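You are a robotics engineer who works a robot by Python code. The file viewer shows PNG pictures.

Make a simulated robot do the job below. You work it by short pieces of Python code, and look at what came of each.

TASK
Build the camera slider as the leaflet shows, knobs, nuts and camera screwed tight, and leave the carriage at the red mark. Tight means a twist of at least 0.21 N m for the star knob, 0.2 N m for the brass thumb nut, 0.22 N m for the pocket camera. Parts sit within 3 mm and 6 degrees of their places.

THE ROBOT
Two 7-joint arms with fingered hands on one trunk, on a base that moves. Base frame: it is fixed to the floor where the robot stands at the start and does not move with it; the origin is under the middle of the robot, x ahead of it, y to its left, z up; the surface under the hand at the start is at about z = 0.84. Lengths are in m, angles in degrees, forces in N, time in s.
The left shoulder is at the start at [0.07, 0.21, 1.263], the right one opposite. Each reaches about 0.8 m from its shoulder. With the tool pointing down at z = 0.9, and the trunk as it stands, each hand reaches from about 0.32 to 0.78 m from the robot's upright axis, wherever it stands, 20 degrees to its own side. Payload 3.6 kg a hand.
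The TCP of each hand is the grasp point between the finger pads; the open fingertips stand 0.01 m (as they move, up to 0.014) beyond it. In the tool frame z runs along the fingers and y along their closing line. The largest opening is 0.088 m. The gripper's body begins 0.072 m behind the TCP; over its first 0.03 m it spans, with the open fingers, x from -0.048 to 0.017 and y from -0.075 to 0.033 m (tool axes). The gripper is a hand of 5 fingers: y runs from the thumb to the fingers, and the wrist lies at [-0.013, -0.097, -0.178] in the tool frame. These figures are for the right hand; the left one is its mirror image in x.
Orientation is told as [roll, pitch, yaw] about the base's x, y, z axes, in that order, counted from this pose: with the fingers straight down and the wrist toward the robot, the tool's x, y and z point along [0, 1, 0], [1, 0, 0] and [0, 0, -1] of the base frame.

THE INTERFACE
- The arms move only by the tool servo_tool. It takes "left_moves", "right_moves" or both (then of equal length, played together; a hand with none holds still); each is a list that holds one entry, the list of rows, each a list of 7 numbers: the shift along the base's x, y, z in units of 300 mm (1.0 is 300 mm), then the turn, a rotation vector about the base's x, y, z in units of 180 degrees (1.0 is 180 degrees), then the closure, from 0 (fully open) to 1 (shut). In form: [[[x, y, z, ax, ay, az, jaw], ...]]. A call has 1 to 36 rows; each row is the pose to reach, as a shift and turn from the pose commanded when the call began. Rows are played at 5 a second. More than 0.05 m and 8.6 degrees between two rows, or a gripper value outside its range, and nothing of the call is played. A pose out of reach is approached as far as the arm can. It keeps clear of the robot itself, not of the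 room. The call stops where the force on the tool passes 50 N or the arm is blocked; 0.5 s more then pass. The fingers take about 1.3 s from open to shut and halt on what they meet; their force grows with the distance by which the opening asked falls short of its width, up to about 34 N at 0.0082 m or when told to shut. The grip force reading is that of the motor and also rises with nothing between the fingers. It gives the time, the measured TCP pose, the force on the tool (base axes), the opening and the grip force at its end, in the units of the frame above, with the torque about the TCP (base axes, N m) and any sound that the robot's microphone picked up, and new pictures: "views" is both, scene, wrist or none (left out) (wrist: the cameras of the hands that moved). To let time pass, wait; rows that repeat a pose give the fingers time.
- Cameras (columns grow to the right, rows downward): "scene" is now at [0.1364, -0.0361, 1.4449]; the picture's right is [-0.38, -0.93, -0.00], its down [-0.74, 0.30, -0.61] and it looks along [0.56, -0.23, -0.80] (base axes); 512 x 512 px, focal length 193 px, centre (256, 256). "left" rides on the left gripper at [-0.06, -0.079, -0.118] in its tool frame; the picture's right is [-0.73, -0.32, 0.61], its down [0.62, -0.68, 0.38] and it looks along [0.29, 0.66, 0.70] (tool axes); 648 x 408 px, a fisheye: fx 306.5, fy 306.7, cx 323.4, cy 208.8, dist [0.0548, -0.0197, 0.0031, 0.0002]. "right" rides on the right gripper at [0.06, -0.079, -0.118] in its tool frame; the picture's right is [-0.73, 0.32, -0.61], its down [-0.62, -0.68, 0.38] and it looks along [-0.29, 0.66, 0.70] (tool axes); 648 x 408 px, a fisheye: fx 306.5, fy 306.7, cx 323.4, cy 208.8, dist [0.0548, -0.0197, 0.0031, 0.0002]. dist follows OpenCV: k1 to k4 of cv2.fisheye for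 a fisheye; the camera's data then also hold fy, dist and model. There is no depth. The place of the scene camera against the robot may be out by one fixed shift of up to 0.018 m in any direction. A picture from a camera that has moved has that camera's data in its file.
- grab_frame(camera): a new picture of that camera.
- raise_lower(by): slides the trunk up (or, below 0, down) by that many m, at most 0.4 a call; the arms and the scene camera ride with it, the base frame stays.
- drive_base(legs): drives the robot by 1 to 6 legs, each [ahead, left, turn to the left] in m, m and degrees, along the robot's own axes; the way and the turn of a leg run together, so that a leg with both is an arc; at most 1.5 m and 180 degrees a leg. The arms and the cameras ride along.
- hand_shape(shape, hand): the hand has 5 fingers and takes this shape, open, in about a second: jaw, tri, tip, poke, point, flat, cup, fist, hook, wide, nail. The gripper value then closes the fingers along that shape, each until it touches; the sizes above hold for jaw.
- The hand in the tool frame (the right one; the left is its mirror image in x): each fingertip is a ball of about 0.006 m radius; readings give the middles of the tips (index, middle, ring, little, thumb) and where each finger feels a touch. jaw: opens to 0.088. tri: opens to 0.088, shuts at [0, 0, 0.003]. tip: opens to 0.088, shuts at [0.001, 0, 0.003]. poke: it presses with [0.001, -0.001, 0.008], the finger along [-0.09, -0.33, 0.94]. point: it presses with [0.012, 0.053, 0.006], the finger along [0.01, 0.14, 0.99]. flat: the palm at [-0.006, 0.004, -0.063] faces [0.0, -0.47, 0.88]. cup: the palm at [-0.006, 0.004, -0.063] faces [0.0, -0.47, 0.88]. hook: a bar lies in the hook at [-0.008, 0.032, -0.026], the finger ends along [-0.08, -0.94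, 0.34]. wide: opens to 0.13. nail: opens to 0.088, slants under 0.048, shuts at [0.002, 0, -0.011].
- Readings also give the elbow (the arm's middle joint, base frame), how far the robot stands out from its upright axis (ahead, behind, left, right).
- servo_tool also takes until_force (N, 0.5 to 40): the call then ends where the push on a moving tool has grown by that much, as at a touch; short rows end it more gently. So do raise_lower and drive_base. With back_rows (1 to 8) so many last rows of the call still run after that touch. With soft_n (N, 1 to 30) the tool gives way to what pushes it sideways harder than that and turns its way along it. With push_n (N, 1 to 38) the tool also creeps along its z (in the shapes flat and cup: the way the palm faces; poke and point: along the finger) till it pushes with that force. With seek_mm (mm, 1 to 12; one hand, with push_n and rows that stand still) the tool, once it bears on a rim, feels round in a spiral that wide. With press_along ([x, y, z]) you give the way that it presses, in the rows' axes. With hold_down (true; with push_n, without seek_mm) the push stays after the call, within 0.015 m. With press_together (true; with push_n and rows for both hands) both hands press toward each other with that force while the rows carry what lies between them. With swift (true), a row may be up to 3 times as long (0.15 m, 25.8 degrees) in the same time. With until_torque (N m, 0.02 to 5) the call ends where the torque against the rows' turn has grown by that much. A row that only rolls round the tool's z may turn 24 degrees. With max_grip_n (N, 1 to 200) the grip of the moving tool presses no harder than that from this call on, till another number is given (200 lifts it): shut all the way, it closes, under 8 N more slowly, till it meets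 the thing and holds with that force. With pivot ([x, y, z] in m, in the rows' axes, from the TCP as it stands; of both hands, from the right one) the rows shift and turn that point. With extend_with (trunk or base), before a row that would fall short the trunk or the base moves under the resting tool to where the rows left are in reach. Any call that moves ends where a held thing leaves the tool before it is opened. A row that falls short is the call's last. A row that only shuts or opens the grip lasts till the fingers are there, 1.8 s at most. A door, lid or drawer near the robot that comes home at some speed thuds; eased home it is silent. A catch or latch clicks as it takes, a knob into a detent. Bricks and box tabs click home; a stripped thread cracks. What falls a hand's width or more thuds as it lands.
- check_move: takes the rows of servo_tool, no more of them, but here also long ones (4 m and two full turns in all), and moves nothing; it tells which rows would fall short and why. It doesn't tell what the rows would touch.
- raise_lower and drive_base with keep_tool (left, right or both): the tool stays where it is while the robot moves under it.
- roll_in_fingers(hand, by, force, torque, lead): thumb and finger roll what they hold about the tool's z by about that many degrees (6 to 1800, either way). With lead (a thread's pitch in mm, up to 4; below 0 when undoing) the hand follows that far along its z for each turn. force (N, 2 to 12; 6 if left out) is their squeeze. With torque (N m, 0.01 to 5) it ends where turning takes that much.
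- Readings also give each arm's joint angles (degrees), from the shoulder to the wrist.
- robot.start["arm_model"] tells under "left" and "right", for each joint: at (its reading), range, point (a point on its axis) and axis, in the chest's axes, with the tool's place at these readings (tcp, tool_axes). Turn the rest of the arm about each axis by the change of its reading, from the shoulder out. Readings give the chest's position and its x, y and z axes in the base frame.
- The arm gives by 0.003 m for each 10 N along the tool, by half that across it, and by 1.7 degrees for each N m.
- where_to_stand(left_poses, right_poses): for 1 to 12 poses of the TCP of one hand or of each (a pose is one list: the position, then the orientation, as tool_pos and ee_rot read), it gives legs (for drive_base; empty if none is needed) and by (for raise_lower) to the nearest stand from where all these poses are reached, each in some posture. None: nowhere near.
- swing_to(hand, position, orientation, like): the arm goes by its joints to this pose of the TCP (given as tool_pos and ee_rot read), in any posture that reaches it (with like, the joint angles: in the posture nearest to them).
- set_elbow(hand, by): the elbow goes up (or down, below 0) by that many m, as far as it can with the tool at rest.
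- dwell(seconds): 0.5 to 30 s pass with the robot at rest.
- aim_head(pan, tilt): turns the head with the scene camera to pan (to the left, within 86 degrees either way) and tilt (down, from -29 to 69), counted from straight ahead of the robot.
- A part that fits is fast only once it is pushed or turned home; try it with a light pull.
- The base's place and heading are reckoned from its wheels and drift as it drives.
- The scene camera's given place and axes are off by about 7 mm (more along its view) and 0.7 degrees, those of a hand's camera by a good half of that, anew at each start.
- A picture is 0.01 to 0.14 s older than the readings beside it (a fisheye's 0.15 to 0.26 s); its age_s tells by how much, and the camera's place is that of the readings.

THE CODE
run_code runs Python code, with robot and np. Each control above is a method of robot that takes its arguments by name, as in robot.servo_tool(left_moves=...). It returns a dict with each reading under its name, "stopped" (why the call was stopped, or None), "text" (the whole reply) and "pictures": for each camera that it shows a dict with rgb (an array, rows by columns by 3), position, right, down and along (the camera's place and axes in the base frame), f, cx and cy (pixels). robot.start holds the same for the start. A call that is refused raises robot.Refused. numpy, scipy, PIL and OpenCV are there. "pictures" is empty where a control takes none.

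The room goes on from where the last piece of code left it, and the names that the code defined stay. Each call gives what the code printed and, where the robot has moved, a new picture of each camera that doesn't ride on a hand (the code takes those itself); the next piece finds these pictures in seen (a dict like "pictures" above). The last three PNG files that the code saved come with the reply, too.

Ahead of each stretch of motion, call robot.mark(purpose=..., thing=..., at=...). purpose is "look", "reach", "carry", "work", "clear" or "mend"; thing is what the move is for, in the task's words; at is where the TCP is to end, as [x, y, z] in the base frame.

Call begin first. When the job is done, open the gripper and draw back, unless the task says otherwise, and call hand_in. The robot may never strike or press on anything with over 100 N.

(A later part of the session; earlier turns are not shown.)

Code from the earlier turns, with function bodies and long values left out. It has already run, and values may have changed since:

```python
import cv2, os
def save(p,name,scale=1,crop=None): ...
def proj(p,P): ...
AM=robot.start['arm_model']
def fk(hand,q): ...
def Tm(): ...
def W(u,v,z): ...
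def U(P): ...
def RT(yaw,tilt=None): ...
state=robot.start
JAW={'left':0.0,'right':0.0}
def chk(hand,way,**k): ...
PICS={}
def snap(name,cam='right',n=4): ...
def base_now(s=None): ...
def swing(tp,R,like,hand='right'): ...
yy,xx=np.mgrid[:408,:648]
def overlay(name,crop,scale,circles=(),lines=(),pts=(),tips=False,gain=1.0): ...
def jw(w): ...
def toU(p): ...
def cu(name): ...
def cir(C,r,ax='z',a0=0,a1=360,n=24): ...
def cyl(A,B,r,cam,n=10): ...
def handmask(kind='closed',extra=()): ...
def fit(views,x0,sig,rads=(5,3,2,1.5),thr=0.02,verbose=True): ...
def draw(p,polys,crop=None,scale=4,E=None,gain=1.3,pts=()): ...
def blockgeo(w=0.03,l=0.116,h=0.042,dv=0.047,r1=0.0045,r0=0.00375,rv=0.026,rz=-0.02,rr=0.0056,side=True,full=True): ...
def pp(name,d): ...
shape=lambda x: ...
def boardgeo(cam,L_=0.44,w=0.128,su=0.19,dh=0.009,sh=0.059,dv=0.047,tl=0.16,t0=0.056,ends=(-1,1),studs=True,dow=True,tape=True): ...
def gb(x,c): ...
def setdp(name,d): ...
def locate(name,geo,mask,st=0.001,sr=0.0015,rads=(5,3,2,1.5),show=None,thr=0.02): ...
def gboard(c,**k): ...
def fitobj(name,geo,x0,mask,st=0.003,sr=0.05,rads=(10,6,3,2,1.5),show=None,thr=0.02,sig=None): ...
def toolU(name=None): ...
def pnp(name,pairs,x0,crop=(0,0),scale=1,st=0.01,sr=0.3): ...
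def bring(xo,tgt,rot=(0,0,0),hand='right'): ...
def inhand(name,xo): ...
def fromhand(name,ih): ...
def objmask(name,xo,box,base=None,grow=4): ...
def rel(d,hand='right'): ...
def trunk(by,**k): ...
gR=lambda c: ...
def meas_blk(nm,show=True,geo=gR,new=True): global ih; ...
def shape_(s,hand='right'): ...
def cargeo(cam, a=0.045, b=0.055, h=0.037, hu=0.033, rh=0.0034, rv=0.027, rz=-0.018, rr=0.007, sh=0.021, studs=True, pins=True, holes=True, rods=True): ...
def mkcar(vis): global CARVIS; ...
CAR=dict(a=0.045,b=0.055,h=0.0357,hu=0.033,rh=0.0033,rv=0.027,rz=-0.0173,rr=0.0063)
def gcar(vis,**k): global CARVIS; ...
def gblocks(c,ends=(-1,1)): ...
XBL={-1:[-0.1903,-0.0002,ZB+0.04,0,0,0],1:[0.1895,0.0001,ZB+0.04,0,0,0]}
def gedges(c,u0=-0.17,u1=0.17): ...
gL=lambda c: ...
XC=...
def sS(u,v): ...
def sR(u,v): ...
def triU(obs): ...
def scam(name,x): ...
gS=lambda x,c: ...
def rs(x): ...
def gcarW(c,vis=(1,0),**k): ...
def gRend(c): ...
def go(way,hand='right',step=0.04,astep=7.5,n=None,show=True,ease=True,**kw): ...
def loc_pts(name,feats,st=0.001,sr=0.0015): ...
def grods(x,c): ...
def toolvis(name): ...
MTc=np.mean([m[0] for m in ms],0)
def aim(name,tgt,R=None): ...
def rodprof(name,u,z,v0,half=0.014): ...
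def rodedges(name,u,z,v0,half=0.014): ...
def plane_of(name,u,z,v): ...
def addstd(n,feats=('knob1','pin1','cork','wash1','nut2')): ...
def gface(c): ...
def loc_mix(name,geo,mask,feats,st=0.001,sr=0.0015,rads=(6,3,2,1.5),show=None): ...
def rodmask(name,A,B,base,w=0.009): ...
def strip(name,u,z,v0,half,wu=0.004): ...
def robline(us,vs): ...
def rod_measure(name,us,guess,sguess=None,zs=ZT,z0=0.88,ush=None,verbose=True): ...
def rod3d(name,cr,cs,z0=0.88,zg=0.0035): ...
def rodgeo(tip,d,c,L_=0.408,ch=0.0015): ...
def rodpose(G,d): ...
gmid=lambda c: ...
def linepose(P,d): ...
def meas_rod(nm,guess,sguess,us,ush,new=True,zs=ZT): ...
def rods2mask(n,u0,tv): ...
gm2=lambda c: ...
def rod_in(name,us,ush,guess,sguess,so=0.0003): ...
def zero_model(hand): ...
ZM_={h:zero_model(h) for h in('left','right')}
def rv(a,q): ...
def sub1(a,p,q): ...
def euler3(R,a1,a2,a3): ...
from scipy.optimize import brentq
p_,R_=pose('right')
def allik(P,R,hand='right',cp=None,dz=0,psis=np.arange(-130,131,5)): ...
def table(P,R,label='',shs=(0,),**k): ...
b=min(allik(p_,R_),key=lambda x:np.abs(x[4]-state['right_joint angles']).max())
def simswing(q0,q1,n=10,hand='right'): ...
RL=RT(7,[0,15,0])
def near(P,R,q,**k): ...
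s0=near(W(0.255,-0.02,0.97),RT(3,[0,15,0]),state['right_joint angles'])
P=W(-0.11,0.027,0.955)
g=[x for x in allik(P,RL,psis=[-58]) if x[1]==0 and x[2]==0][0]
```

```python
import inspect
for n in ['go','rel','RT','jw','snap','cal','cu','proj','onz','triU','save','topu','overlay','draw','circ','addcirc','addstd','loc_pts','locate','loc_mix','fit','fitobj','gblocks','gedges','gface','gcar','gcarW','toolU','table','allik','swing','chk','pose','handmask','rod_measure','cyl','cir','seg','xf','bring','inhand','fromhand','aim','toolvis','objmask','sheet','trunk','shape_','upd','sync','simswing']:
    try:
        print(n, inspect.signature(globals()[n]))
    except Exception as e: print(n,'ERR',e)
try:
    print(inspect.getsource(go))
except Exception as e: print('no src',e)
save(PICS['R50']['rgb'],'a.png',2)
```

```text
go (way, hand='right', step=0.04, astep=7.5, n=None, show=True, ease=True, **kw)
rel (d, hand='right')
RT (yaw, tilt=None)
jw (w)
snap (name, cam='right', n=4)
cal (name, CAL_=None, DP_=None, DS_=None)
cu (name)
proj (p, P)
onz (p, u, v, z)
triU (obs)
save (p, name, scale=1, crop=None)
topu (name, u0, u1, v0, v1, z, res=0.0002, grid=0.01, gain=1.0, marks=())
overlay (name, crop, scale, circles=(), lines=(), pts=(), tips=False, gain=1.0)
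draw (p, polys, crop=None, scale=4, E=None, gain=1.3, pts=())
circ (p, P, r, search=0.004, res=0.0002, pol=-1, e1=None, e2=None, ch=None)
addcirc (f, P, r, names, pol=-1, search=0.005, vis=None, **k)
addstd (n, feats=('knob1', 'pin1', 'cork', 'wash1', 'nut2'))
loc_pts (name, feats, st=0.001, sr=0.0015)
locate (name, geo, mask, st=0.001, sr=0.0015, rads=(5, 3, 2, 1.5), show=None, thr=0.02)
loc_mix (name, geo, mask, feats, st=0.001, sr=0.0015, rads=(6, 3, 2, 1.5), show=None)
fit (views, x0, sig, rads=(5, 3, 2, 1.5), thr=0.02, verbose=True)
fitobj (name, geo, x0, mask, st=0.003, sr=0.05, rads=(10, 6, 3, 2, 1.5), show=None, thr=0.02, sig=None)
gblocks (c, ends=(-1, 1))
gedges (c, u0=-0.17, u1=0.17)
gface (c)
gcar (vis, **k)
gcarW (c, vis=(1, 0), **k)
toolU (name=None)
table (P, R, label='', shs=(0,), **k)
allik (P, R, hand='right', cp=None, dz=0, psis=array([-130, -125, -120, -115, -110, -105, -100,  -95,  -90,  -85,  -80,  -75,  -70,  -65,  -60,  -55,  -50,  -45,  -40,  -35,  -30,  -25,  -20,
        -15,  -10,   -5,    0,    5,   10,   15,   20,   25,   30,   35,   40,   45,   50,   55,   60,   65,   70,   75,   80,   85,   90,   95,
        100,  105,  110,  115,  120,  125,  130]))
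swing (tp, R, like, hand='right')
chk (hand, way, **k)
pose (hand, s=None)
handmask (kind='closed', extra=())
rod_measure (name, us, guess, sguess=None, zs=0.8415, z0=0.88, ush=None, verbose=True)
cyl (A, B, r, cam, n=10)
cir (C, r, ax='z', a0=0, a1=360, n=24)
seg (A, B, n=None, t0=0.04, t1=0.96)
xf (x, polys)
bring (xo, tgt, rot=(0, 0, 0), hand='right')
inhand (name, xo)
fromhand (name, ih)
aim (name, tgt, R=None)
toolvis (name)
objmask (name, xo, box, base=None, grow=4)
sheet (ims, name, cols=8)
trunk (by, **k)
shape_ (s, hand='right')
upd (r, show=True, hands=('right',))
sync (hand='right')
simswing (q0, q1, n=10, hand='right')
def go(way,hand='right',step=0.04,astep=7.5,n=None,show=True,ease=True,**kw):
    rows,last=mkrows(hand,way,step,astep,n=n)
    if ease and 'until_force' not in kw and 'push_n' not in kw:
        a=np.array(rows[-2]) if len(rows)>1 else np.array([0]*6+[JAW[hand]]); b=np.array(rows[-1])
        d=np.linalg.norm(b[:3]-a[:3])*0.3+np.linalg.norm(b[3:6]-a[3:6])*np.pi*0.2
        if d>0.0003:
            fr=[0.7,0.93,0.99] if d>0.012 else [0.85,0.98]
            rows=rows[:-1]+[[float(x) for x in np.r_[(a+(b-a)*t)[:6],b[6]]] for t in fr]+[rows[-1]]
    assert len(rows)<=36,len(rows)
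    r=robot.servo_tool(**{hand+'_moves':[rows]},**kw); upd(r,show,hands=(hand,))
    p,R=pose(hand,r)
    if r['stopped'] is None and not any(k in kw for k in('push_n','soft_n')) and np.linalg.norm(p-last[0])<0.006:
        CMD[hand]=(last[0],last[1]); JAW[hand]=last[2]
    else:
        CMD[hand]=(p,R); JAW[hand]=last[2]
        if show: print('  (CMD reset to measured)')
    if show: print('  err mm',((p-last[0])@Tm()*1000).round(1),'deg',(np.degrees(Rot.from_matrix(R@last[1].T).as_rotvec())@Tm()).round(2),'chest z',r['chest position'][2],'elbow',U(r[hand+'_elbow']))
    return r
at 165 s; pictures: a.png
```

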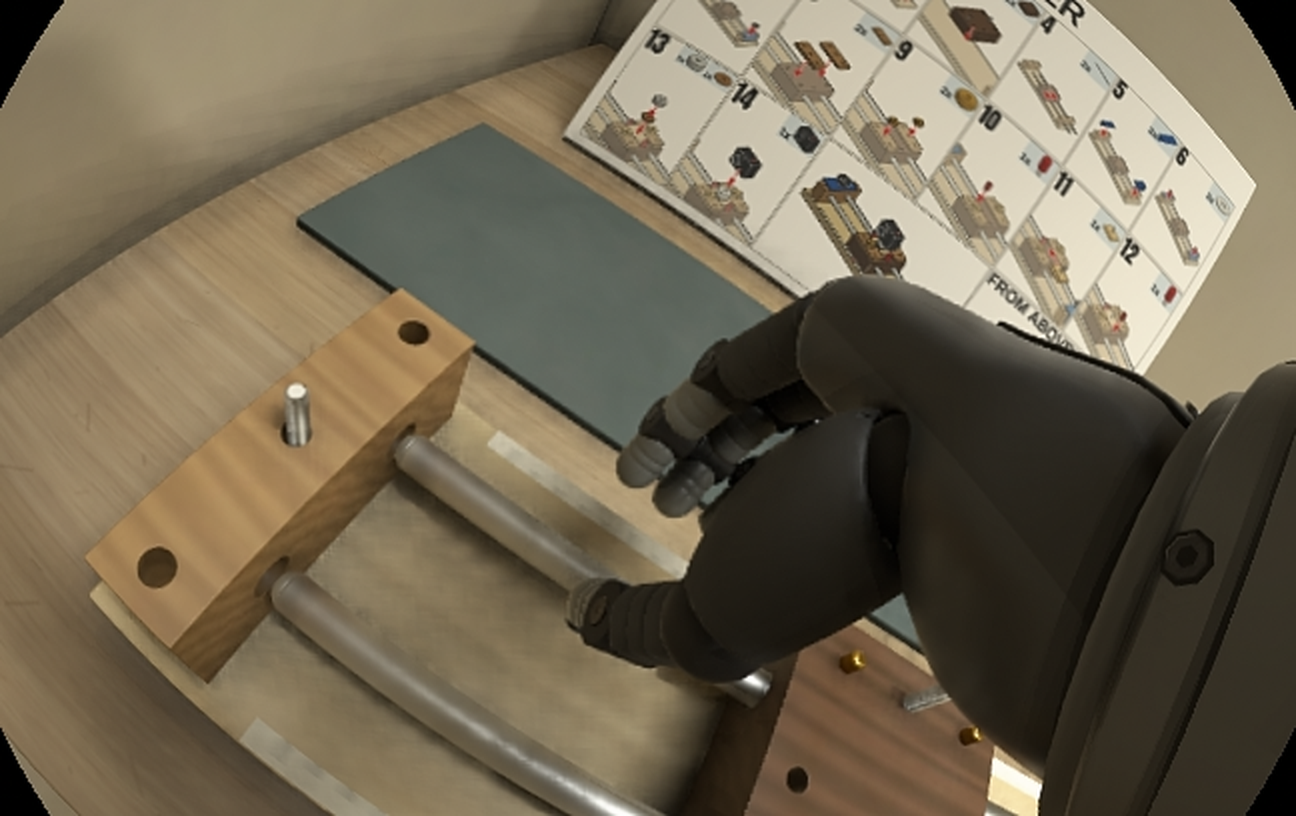

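```python
M50=np.zeros((408,648),np.uint8)
cv2.fillPoly(M50,[np.array([(648,170),(590,195),(500,152),(430,130),(350,160),(302,225),(312,250),(330,265),(340,284),(290,286),(278,300),(286,322),(310,338),(350,345),(400,335),(450,320),(520,408),(648,408)])],1)
M50[np.hypot(xx-323.4,yy-208.8)>350]=1
geo=lambda c:gblocks(c,(-1,))+gedges(c,-0.17,-0.06)
E=locate('R50',geo,M50,st=0.002,sr=0.003,rads=(8,5,3,2,1.5),show='a.png')
print(toolvis('R50'),toolU('R50'))
print(XBL,XC)
```

```text
fit n 278 med|e| 0.26 inl 0.81
 cam corr mm [ 1.07  0.03 -0.71] deg [-0.02 -0.03 -0.05] sd [0.28 0.32 0.2 ]
(array([-0.1078,  0.0268,  0.9139]), array([[-0.9587, -0.1208, -0.2576],
       [-0.1242,  0.9922, -0.003 ],
       [ 0.2559,  0.0291, -0.9663]])) (array([-0.1097,  0.0264,  0.9139]), array([[-0.9585, -0.1194, -0.2587],
       [-0.123 ,  0.9924, -0.0022],
       [ 0.257 ,  0.0297, -0.966 ]]))
{-1: [-0.1903, -0.0002, 0.8995000000000001, 0, 0, 0], 1: [0.1895, 0.0001, 0.8995000000000001, 0, 0, 0]} [-0.002   0.0006  0.8953  0.0018 -0.001   0.0077]
at 165 s; pictures: a.png
```

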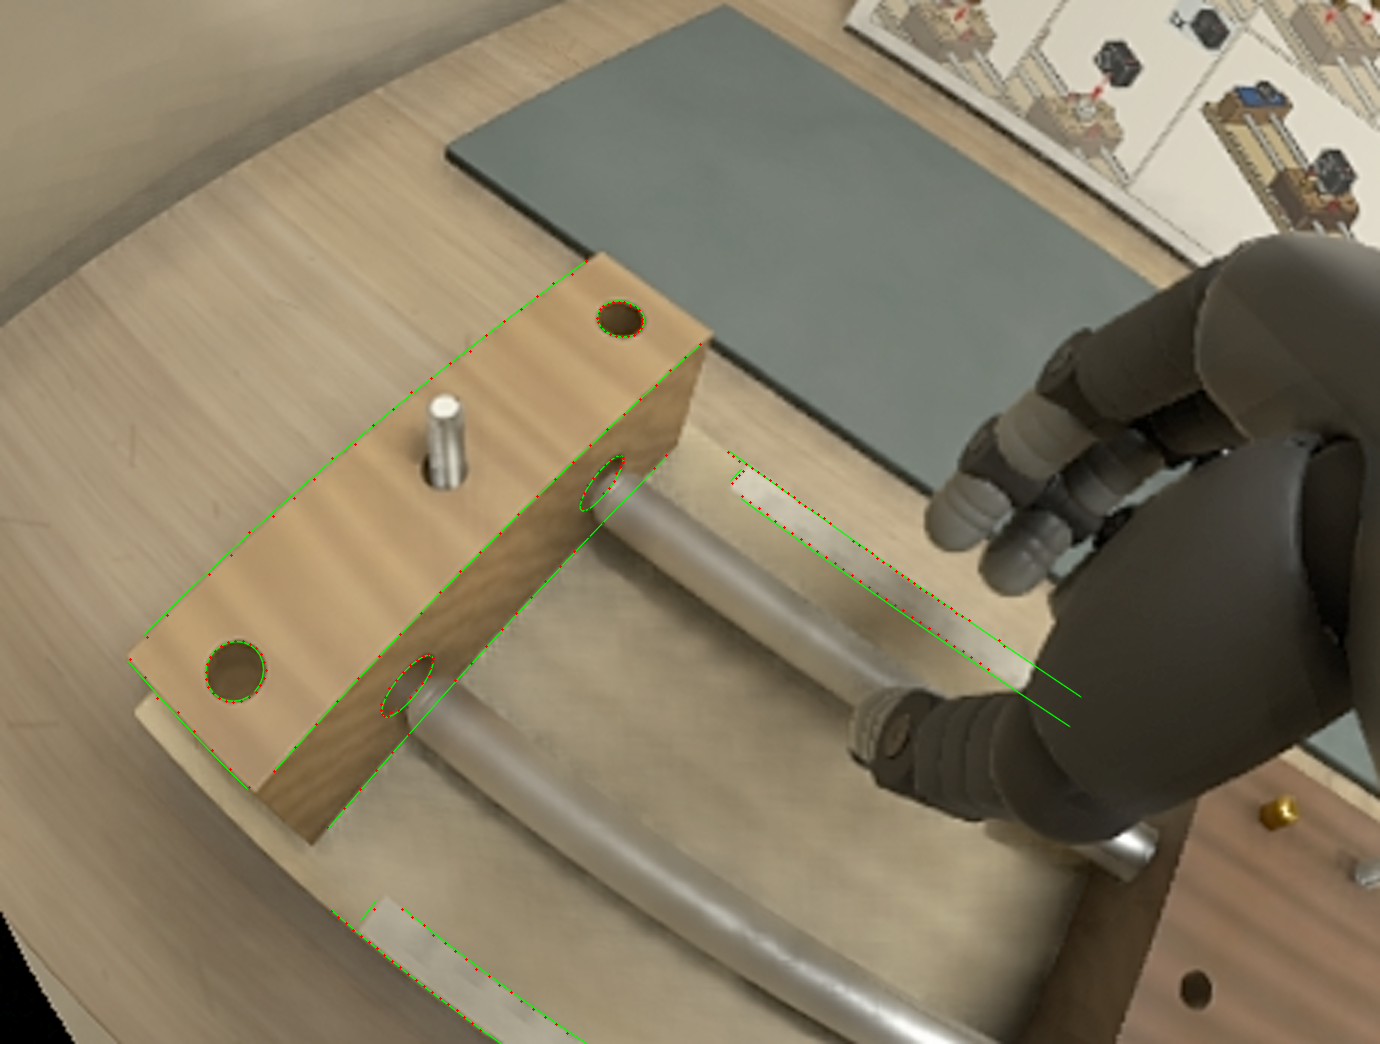

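```python
print(CAR)
p=cu('R50'); print(p['position'])
res_={}
for s,(ua,ub) in {1:(-0.166,-0.125),-1:(-0.164,-0.06)}.items():
  for r in (0.006,):
    def g(x,c,s=s,r=r,ua=ua,ub=ub):
        A=np.array([-0.175,x[0],x[1]]);B=np.array([0.19,s*0.027+x[2],0.879+x[3]]); f=lambda u:A+(B-A)*(u-A[0])/(B[0]-A[0])
        return cyl(f(ua),f(ub),r,c,30)+(cyl(f(-0.062),f(-0.05),r,c,6) if s==1 else [])
    x,sd,E=fit([(lambda x:p,g,M50)],[s*0.027,0.877,0,0],[0.002,0.003,0.0004,0.0004],rads=(5,3,2,1.5),thr=0.01)
    print(s,r,(x*1000).round(2),(sd*1000).round(2)); res_[s]=(g,x,E)
ims=[]
for s in(1,-1):
    g,x,E=res_[s]
    ims.append(draw(p,g(x,p['position'])+[cir((-0.1753,s*0.027,0.8795),0.0066,'u')],crop=(170,195,300,325) if s==1 else (110,260,240,390),scale=6,E=E[0]))
save(np.hstack(ims),'a.png')
save(np.hstack([draw(p,[np.zeros((2,3))],crop=(185,200,235,250),scale=14),draw(p,[np.zeros((2,3))],crop=(118,268,168,318),scale=14)]),'b.png')
```

```text
{'a': 0.045, 'b': 0.055, 'h': 0.0357, 'hu': 0.033, 'rh': 0.0033, 'rv': 0.027, 'rz': -0.0173, 'rr': 0.0063}
[-0.1253 -0.0566  1.0362]
fit n 63 med|e| 0.08 inl 1.00
1 0.006 [ 28.62 875.22  -0.07  -0.04] [0.55 1.03 0.35 0.39]
fit n 50 med|e| 0.06 inl 1.00
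-1 0.006 [-25.96 875.33  -0.07  -0.02] [0.22 1.14 0.31 0.4 ]
at 165 s; pictures: a.png, b.png
```

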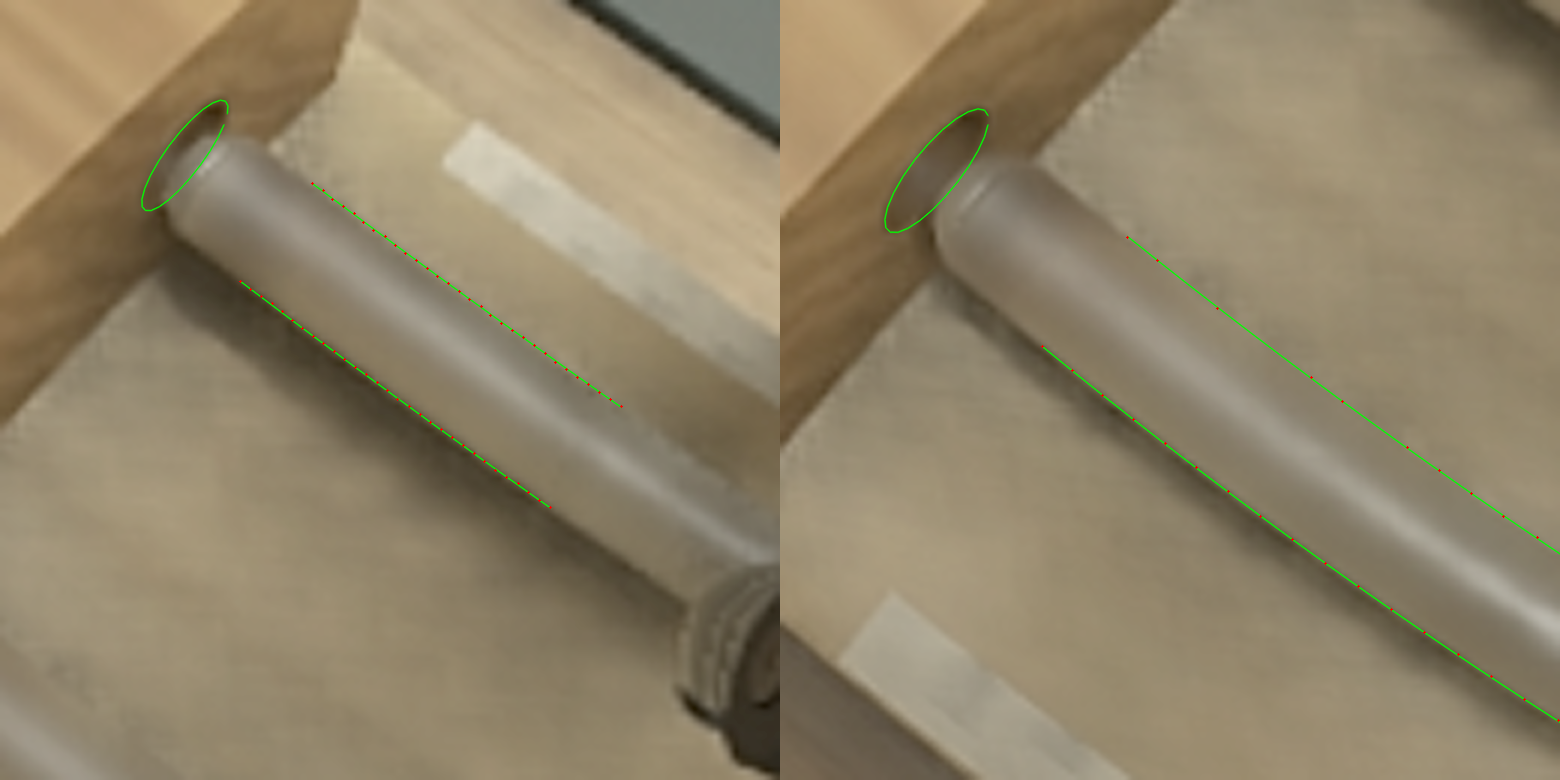

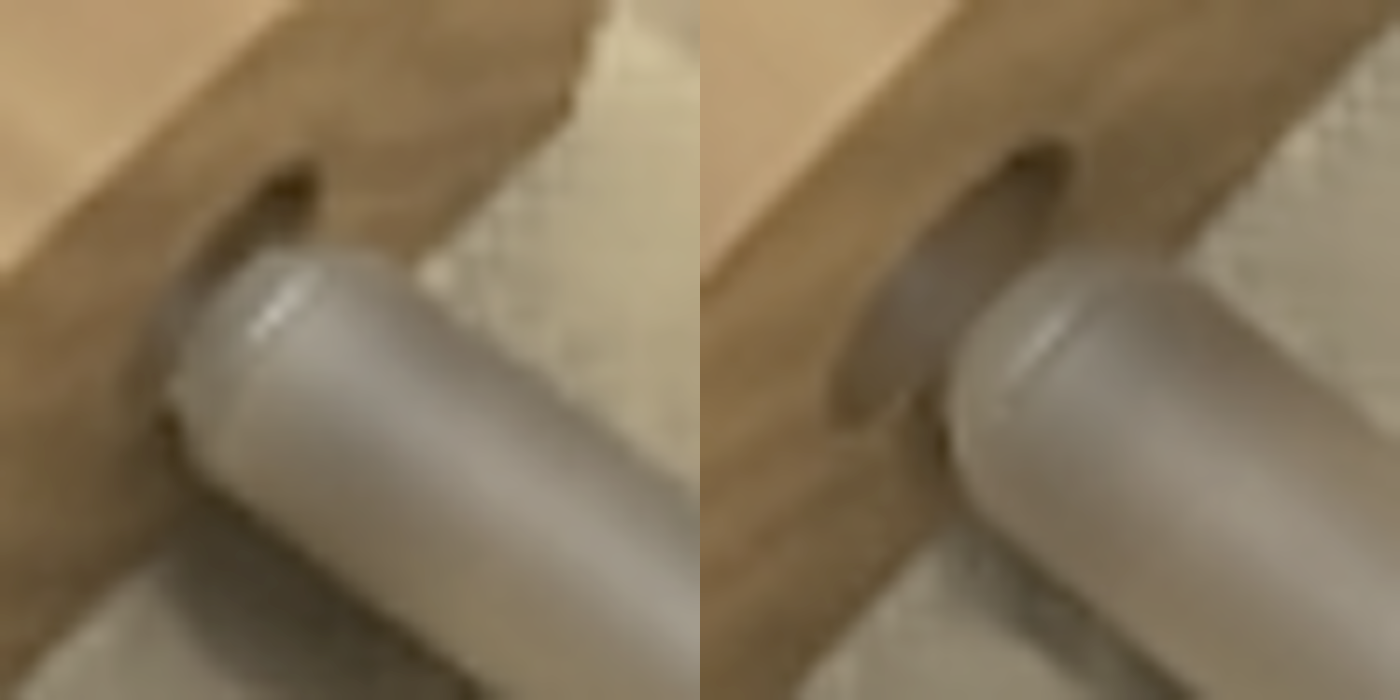

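```python
for tl in (6,9,12):
    R=RT(7,[0,tl,0]); pos,_=aim('R50',(-0.108,0.0283,0.8797))
    print(tl,U(pos)); chk('right',[(pos,R,None),(pos+Tm()@np.array([-0.03,0,0.003]),None,None)],step=0.02)
    table(pos,R,'')
print(state['right_fingertips'],state['right_grip_width'],JAW)
```

```text
6 [-0.1096  0.0286  0.8808]
4 every row is in reach
right fingertips at the last pose, as now bent (base frame): [[0.542, 0.036, 0.882], [0.539, 0.022, 0.88], [0.535, 0.009, 0.882], [0.534, -0.004, 0.89], [0.502, 0.04, 0.882]]

   sh0 N psi -75..-20 best -55 mg 15 [ -7.  -7. -33.  99. -34. -66.  51.] [ 0.17 -0.24  1.05]
   sh0 N psi 55..85 best 75 mg 9 [  77.    1. -138.   99.   29.  -72.  148.] [0.09 0.06 1.27]
   sh0 F psi -75..-20 best -55 mg 15 [  -7.   -7.  -33.   99.  146.   66. -129.] [ 0.17 -0.24  1.05]
   sh0 F psi 55..85 best 75 mg 9 [  77.    1. -138.   99. -151.   72.  -32.] [0.09 0.06 1.27]
9 [-0.1096  0.0286  0.8808]
4 every row is in reach
right fingertips at the last pose, as now bent (base frame): [[0.542, 0.036, 0.882], [0.539, 0.023, 0.88], [0.535, 0.009, 0.881], [0.534, -0.005, 0.889], [0.502, 0.041, 0.881]]

   sh0 N psi -75..-5 best -55 mg 17 [ -8.  -6. -32. 100. -32. -64.  52.] [ 0.17 -0.24  1.05]
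   sh0 N psi 45..80 best 70 mg 8 [  74.    5. -135.  100.   23.  -73.  148.] [0.11 0.06 1.25]
   sh0 F psi -75..-20 best -55 mg 16 [  -8.   -6.  -32.  100.  148.   64. -128.] [ 0.17 -0.24  1.05]
   sh0 F psi 60..80 best 75 mg 8 [  77.    2. -139.  100. -155.   71.  -28.] [0.1  0.06 1.26]
12 [-0.1096  0.0286  0.8808]
4 every row is in reach
right fingertips at the last pose, as now bent (base frame): [[0.542, 0.036, 0.882], [0.539, 0.023, 0.88], [0.535, 0.009, 0.88], [0.534, -0.005, 0.887], [0.502, 0.041, 0.881]]

   sh0 N psi -75..80 best -55 mg 18 [ -9.  -5. -32. 101. -30. -61.  52.] [ 0.18 -0.25  1.05]
   sh0 F psi -75..-20 best -60 mg 15 [ -11.   -8.  -29.  101.  149.   59. -132.] [ 0.17 -0.26  1.05]
   sh0 F psi 70..80 best 75 mg 6 [  77.    3. -140.  101. -158.   70.  -25.] [0.11 0.06 1.26]
[[0.0043, 0.0197, 0.0032], [-0.0086, 0.0201, 0.0032], [-0.0228, 0.0205, 0.0003], [-0.0343, 0.0228, -0.0103], [-0.0002, -0.02, 0.0024]] 0.0272 {'left': 0.0, 'right': 0.6864321608040201}
at 165 s; pictures: scene
```

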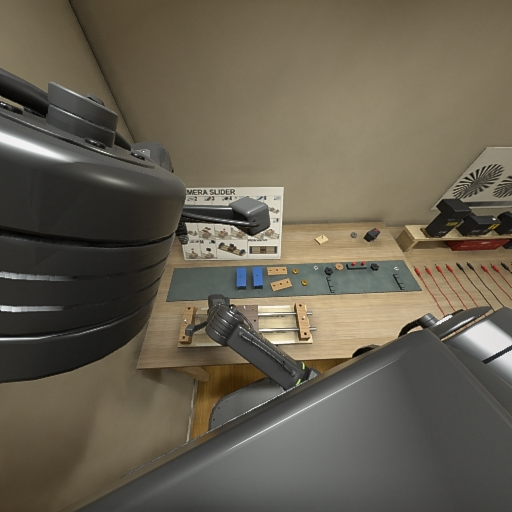

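```python
R=RT(7,[0,6,0]); pos,_=aim('R50',(-0.108,0.0283,0.8795))
robot.mark(purpose='reach',thing='far rod',at=[float(x) for x in pos])
r=go([(pos+[0,0,0.012],R,None,0.015),(pos,R,None,0.008)])
r=go([(None,None,1.0)],max_grip_n=12)
print(r['right_fingertips'],{k:v for k,v in r.items() if 'touch' in k})
robot.dwell(seconds=0.5)
snap('R51')
MR=handmask()
E=locate('R51',geo,MR,st=0.002,sr=0.003,rads=(8,5,3,2,1.5),show='a.png'); print(toolvis('R51')[0])
```

```text
t 167.1 stopped: None
  right uvz [-0.1101  0.0274  0.8802] rot [ 6.  -0.8  7.2] F(uvz) [0.5 0.6 0.4] T [ 0.   -0.06  0.01] w 0.0272 gf 0.1 q [-2.3, -0.2, -40.9, 98.9, -30.1, -71.1, 59.1]
   right joints allow a turn about the tool's z of : [10.0, -260.0]
  err mm [-0.5 -1.2 -0.4] deg [0.06 0.05 0.2 ] chest z 1.3541 elbow [ 0.1895 -0.2082  1.0436]
t 168.7 stopped: None
  right uvz [-0.1076  0.0275  0.8817] rot [ 6.  -0.8  7.2] F(uvz) [ 0.   0.2 -0.3] T [-0.01 -0.04 -0.01] w 0.0057 gf 11.8 q [-2.3, -0.1, -40.8, 99.2, -30.0, -71.2, 59.0]
   left_mean force : [0.09, -0.11, 0.11]
   right_mean force : [0.26, -0.25, 0.11]
   right_touch : [[0.0058, 0.0047, 0.0033], [-0.0093, 0.0019, 0.0031], [-0.023, 0.0009, 0.0017], None, [-0.0003, -0.0068, 0.0027]]
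   right joints allow a turn about the tool's z of : [10.0, -260.0]
  err mm [ 2.  -1.1  1.1] deg [0.06 0.05 0.2 ] chest z 1.3541 elbow [ 0.1904 -0.207   1.0468]
[[0.0047, 0.0084, 0.004], [-0.0091, 0.0078, 0.0032], [-0.0229, 0.0053, 0.0008], [-0.0345, 0.0037, -0.0107], [0.0007, -0.0115, 0.0026]] {'right_touch': [[0.0058, 0.0047, 0.0033], [-0.0093, 0.0019, 0.0031], [-0.023, 0.0009, 0.0017], None, [-0.0003, -0.0068, 0.0027]]}
fit n 256 med|e| 0.24 inl 0.84
 cam corr mm [ 0.73 -0.11 -1.53] deg [-0.1   0.08  0.01] sd [0.17 0.19 0.15]
[-0.1073  0.0286  0.8798]
at 169 s; pictures: scene, a.png
```

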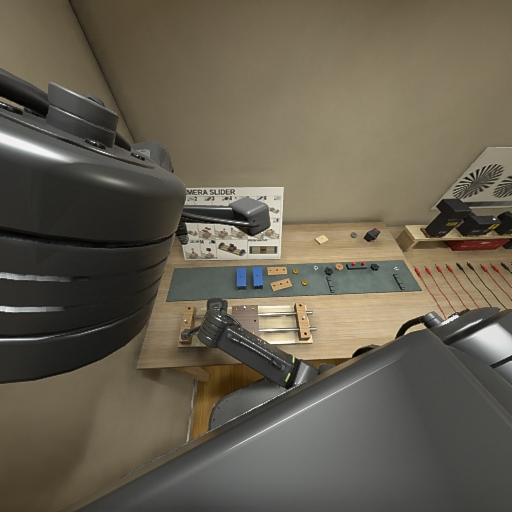

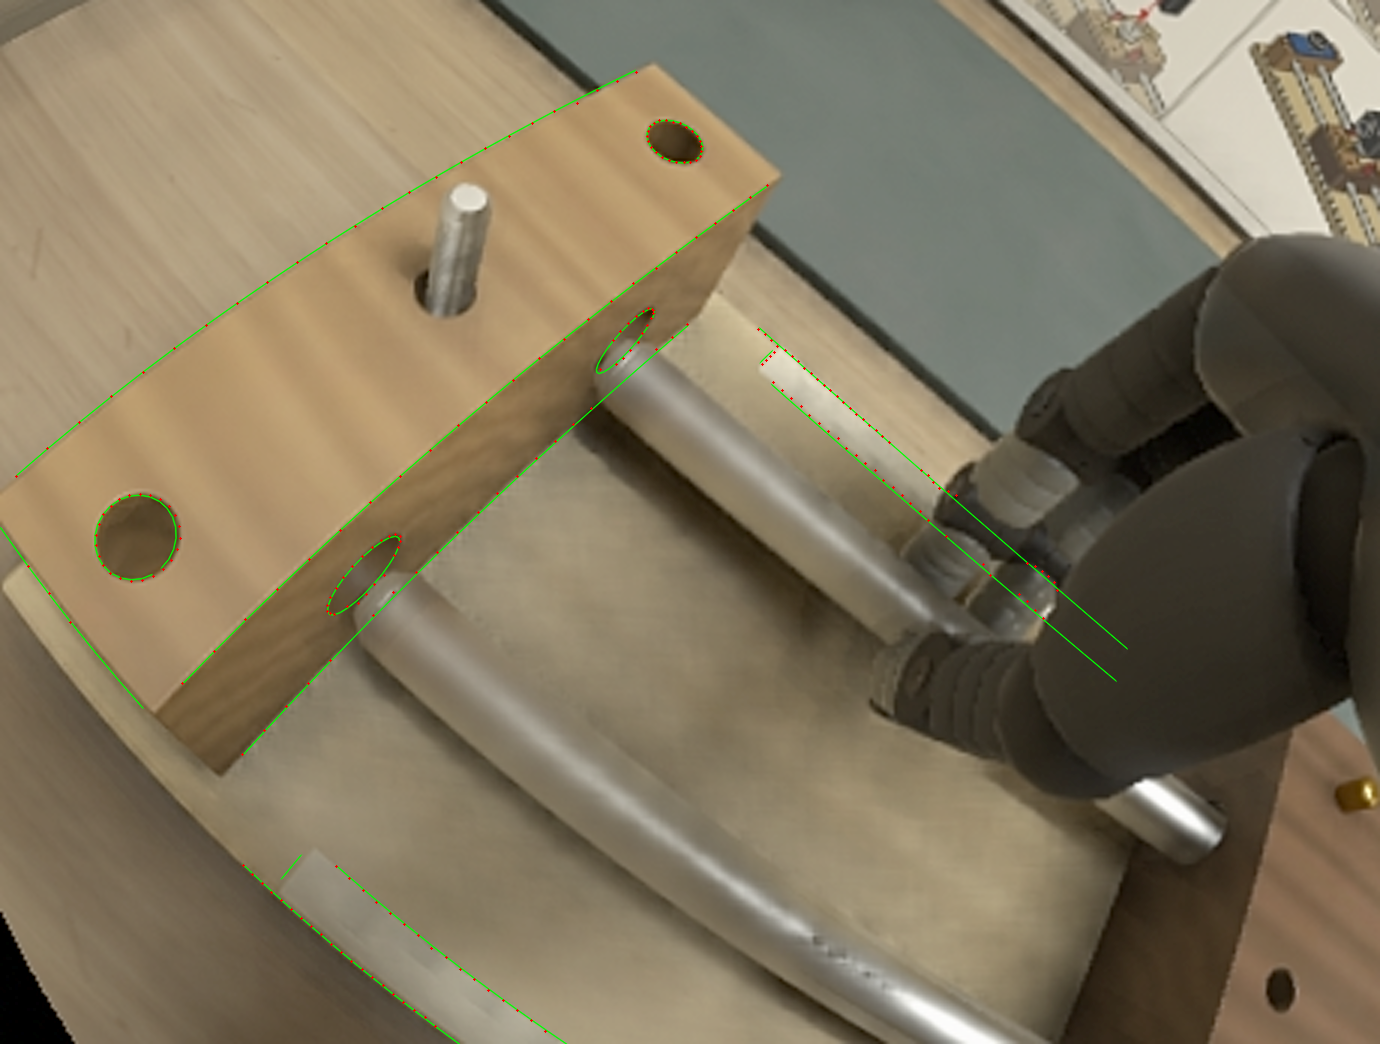

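```python
def rodtip(name,s,mask,ua=-0.166,ub=-0.125,extra=True,z0=0.877,show=None):
    p=cu(name)
    def g(x,c):
        A=np.array([-0.175,x[0],x[1]]);B=np.array([0.19,s*0.027+x[2],0.879+x[3]]); f=lambda u:A+(B-A)*(u-A[0])/(B[0]-A[0])
        return cyl(f(ua),f(ub),0.006,c,30)+(cyl(f(-0.062),f(-0.05),0.006,c,6) if extra else [])
    x,sd,E=fit([(lambda x:p,g,mask)],[s*0.0275,z0,0,0],[0.002,0.003,0.0004,0.0004],rads=(6,3,2,1.5),thr=0.01)
    print(' rod',s,(x*1000).round(2),(sd*1000).round(2))
    if show: save(draw(p,g(x,p['position'])+[cir((-0.1753,s*0.027,0.8795),0.0066,'u')],E=E[0]),show)
    return x
rodtip('R51',1,MR); rodtip('R51',-1,MR,-0.164,-0.09,False)
pos=rel((0.0005,-0.001,0.004))
robot.mark(purpose='work',thing='far rod',at=[float(x) for x in pos])
r=go([(pos,None,None,0.002)])
snap('R52'); E=locate('R52',geo,MR,st=0.002,sr=0.003,rads=(8,5,3,2,1.5),show='a.png'); print(toolvis('R52')[0])
rodtip('R52',1,MR,show='b.png',z0=0.878); rodtip('R52',-1,MR,-0.164,-0.09,False)
```

```text
fit n 62 med|e| 0.08 inl 0.97
 rod 1 [ 24.73 875.91   0.19   0.12] [0.46 0.7  0.36 0.39]
fit n 51 med|e| 0.06 inl 0.96
 rod -1 [-27.02 875.71   0.05   0.01] [0.16 0.73 0.32 0.4 ]
t 170.3 stopped: None
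  right uvz [-0.1083  0.0274  0.8837] rot [ 6.1 -0.8  7.2] F(uvz) [ 0.9  0.9 -1.2] T [0.02 0.02 0.03] w 0.0047 gf 12.2 q [-2.4, -0.1, -40.8, 99.7, -29.9, -71.6, 58.7]
   right_touch : [[0.005, 0.0054, 0.0034], [-0.0089, 0.0026, 0.0032], [-0.0236, 0.0021, 0.0003], None, [0.0001, -0.0071, 0.0029]]
   right joints allow a turn about the tool's z of : [10.0, -260.0]
  err mm [ 0.8 -0.2 -0.9] deg [0.05 0.15 0.2 ] chest z 1.3541 elbow [ 0.1941 -0.2097  1.0471]
fit n 262 med|e| 0.24 inl 0.81
 cam corr mm [ 0.8   1.54 -1.99] deg [-0.04 -0.    0.04] sd [0.17 0.2  0.14]
[-0.107   0.029   0.8825]
fit n 62 med|e| 0.08 inl 0.97
 rod 1 [ 25.57 878.35   0.11   0.07] [0.47 0.71 0.36 0.38]
fit n 53 med|e| 0.05 inl 1.00
 rod -1 [-27.29 876.02   0.02   0.  ] [0.16 0.68 0.31 0.4 ]
at 170 s; pictures: scene, a.png, b.png
```

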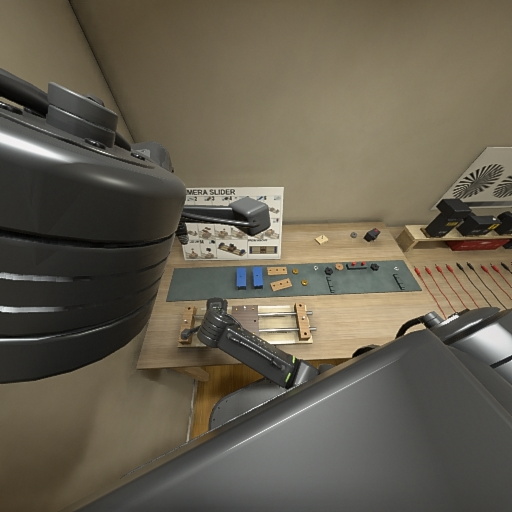

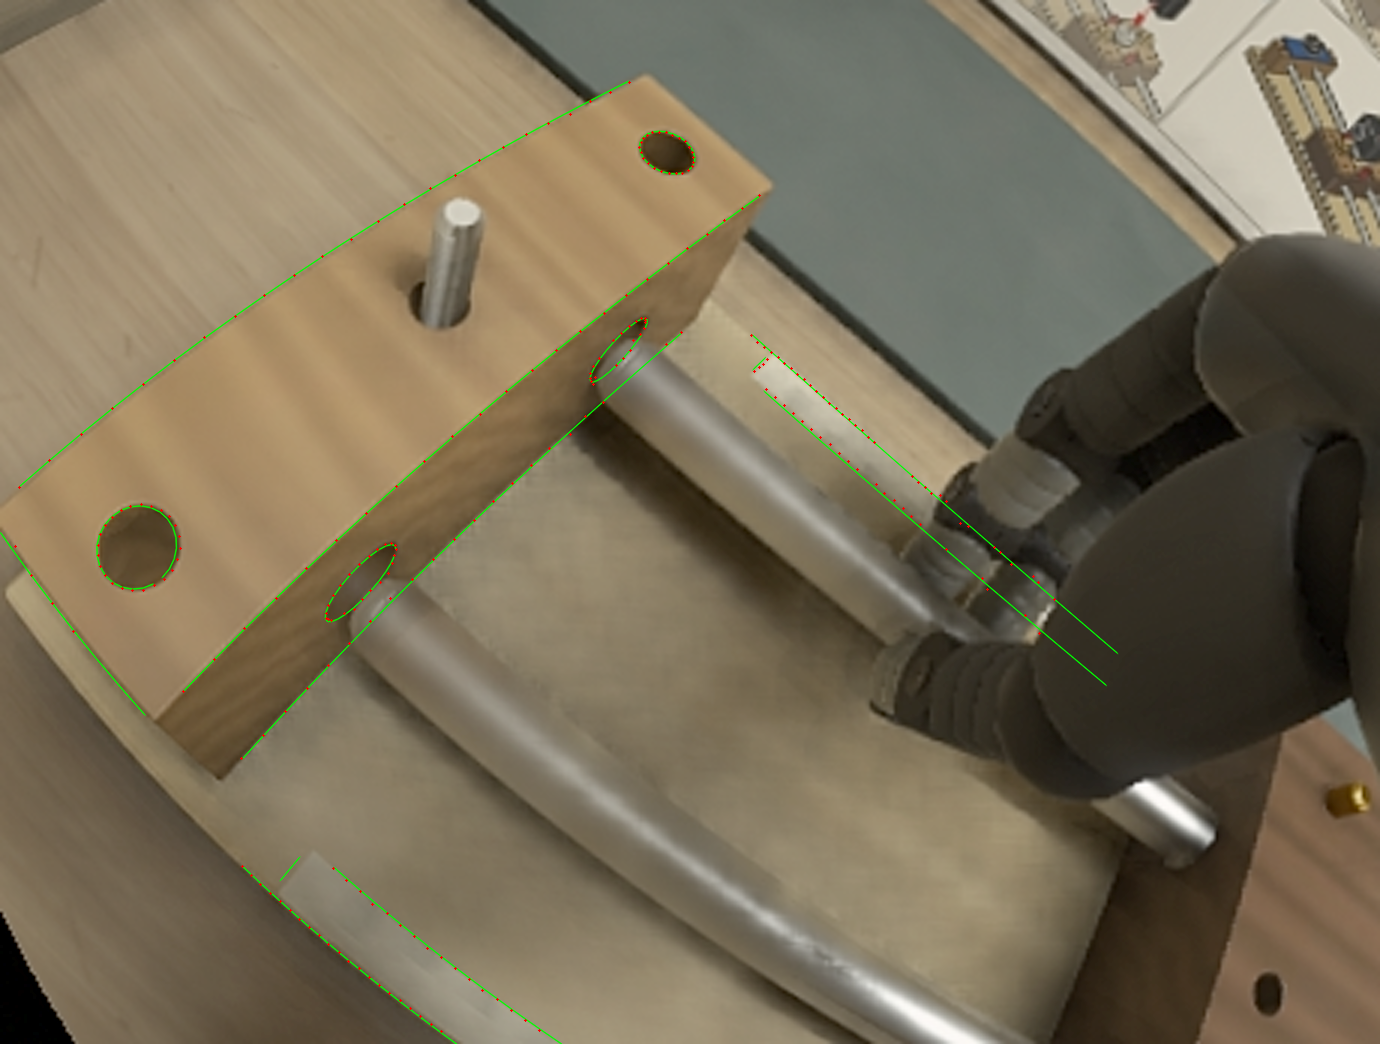

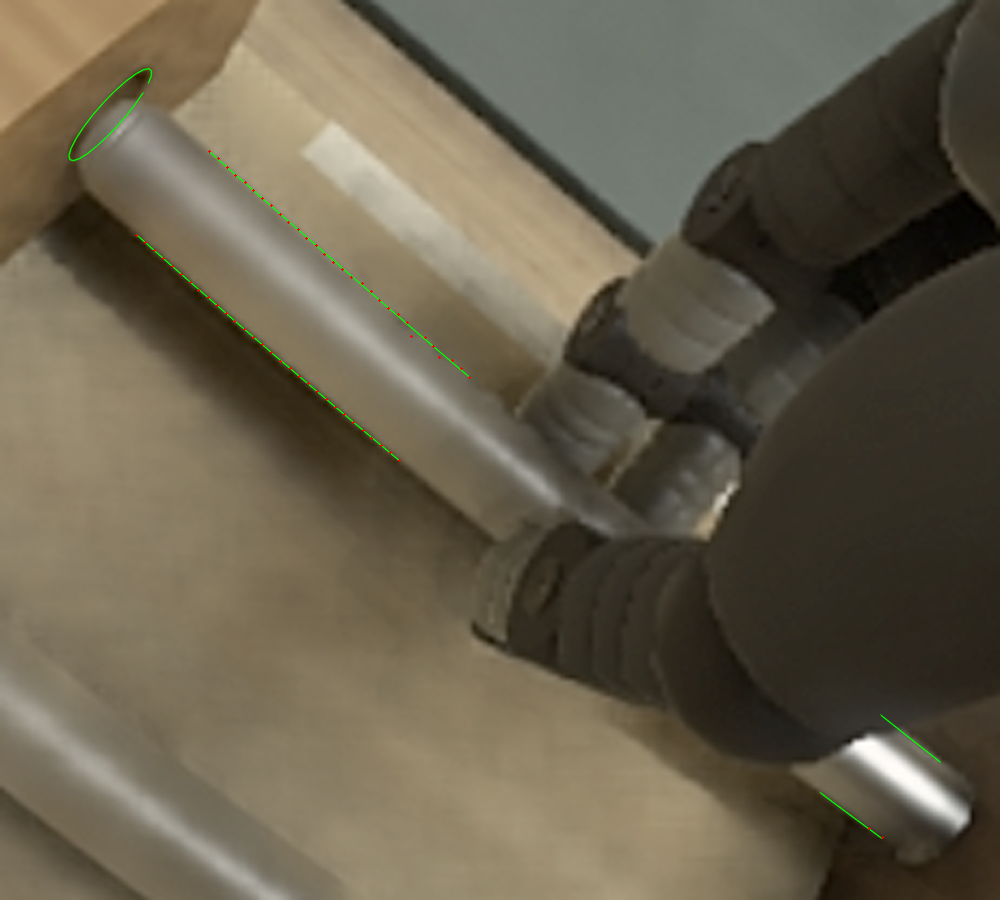

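```python
ims=[]
for nm,s,x in (('R52',1,(0.02557,0.87835)),('R52',-1,(-0.02729,0.876)),('R51',1,(0.02473,0.8759)),('R50',1,(0.0286,0.8752))):
    p=cu(nm); row=[]
    for ut in (-0.1753,-0.1735,-0.172,-0.170):
        G=[cir((ut,x[0],x[1]),0.0045,'u',-60,200,30),cir((ut+0.0015,x[0],x[1]),0.006,'u',-30,200,30)]
        c=proj(p,np.array([-0.173,x[0],x[1]])).round().astype(int)
        row.append(draw(p,G,crop=(c[0]-20,c[1]-20,c[0]+20,c[1]+20),scale=8))
    ims.append(np.hstack(row))
save(np.vstack(ims),'a.png')
```

```text
at 170 s; pictures: a.png
```

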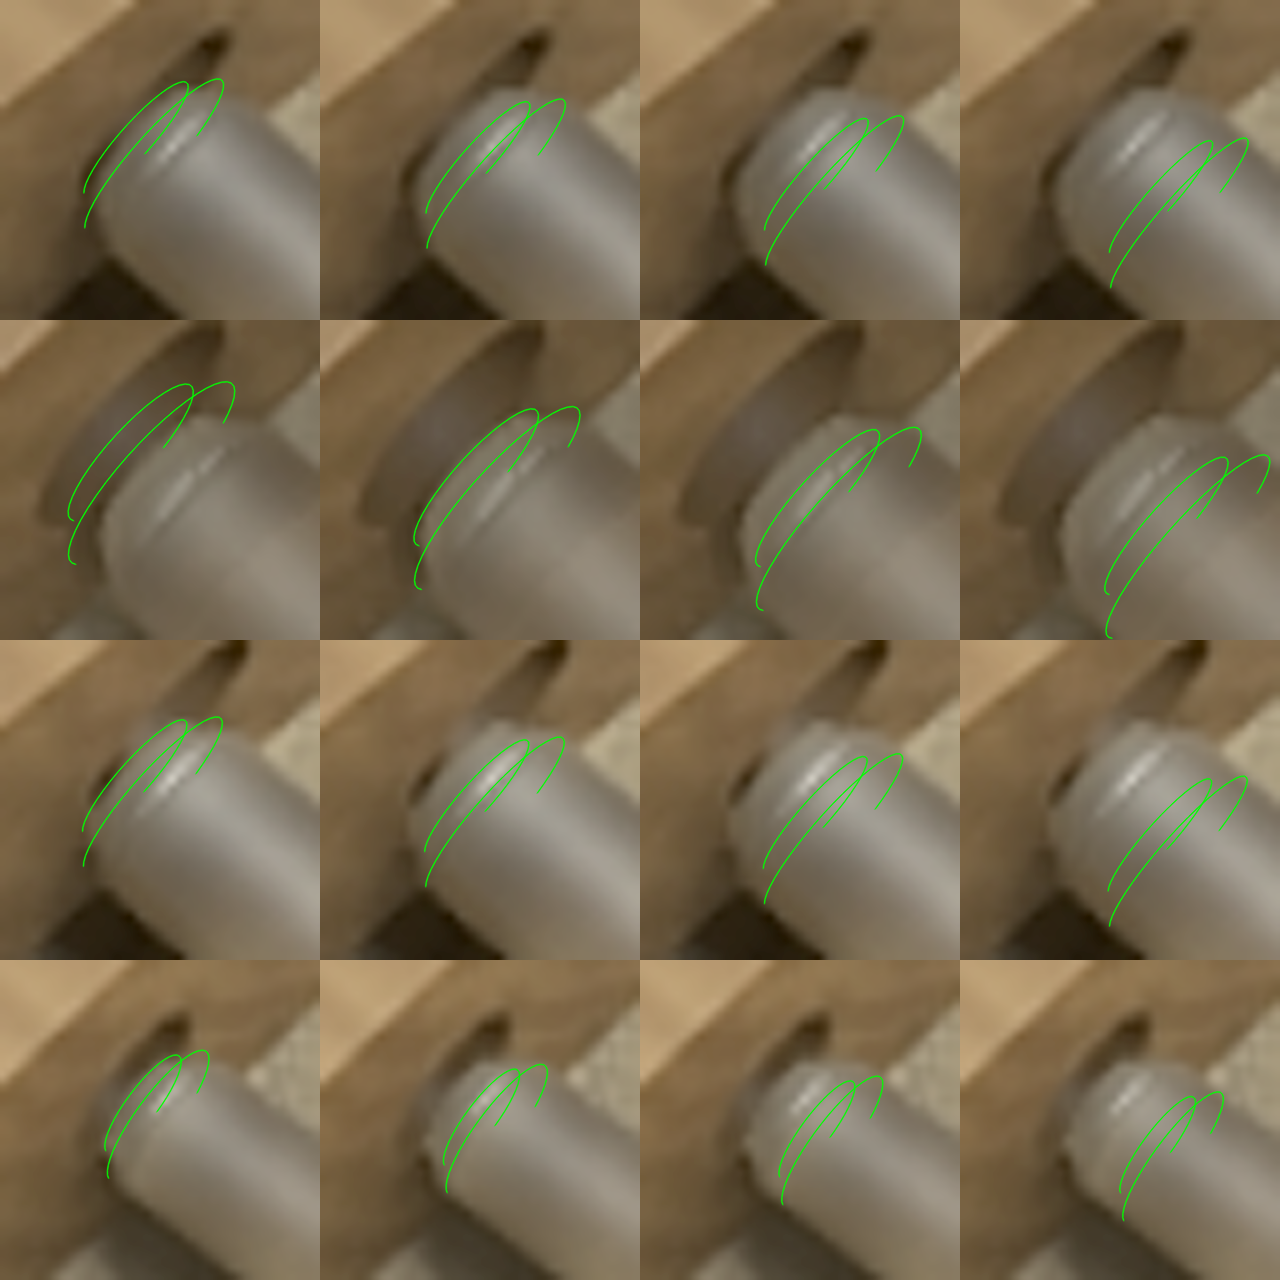

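```python
p1=rel((-0.001,0.0007,0.001)); pos=rel((-0.029,0.0007,0.001))
robot.mark(purpose='work',thing='far rod',at=[float(x) for x in pos])
r=go([(p1,None,None,0.002),(pos,None,None,0.003)],until_force=6)
robot.dwell(seconds=0.5)
snap('R53'); E=locate('R53',geo,MR,st=0.002,sr=0.003,rads=(8,5,3,2,1.5),show='a.png'); print(toolvis('R53')[0],toolvis('R52')[0])
rodtip('R53',1,MR,ub=-0.15,extra=False,z0=0.879); rodtip('R53',-1,MR,-0.164,-0.11,False)
```

```text
t 173.0 stopped: None
  right uvz [-0.1384  0.0287  0.8853] rot [ 6.  -0.8  7.2] F(uvz) [ 0.8  1.8 -1.5] T [0.03 0.04 0.02] w 0.0045 gf 12.3 q [3.5, -1.0, -46.2, 94.5, -28.9, -74.2, 64.1]
   right_touch : [[0.0051, 0.0053, 0.0042], [-0.0098, 0.0035, 0.0032], [-0.0227, 0.0031, -0.0005], None, [0.0002, -0.0064, 0.0036]]
   right joints allow a turn about the tool's z of : [10.0, -250.0]
  err mm [-0.3  0.4 -0.3] deg [0.06 0.05 0.2 ] chest z 1.3525 elbow [ 0.1748 -0.1853  1.0499]
fit n 134 med|e| 0.35 inl 0.68
 cam corr mm [ 1.17  1.11 -1.67] deg [0.04 0.17 0.08] sd [0.24 0.21 0.22]
[-0.1363  0.029   0.8842] [-0.107   0.029   0.8825]
fit n 60 med|e| 0.07 inl 1.00
 rod 1 [ 24.89 882.1    0.01   0.01] [0.42 0.64 0.4  0.4 ]
fit n 55 med|e| 0.08 inl 1.00
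 rod -1 [-28.27 876.99   0.02   0.01] [0.15 0.67 0.35 0.4 ]
at 174 s; pictures: scene, a.png
```

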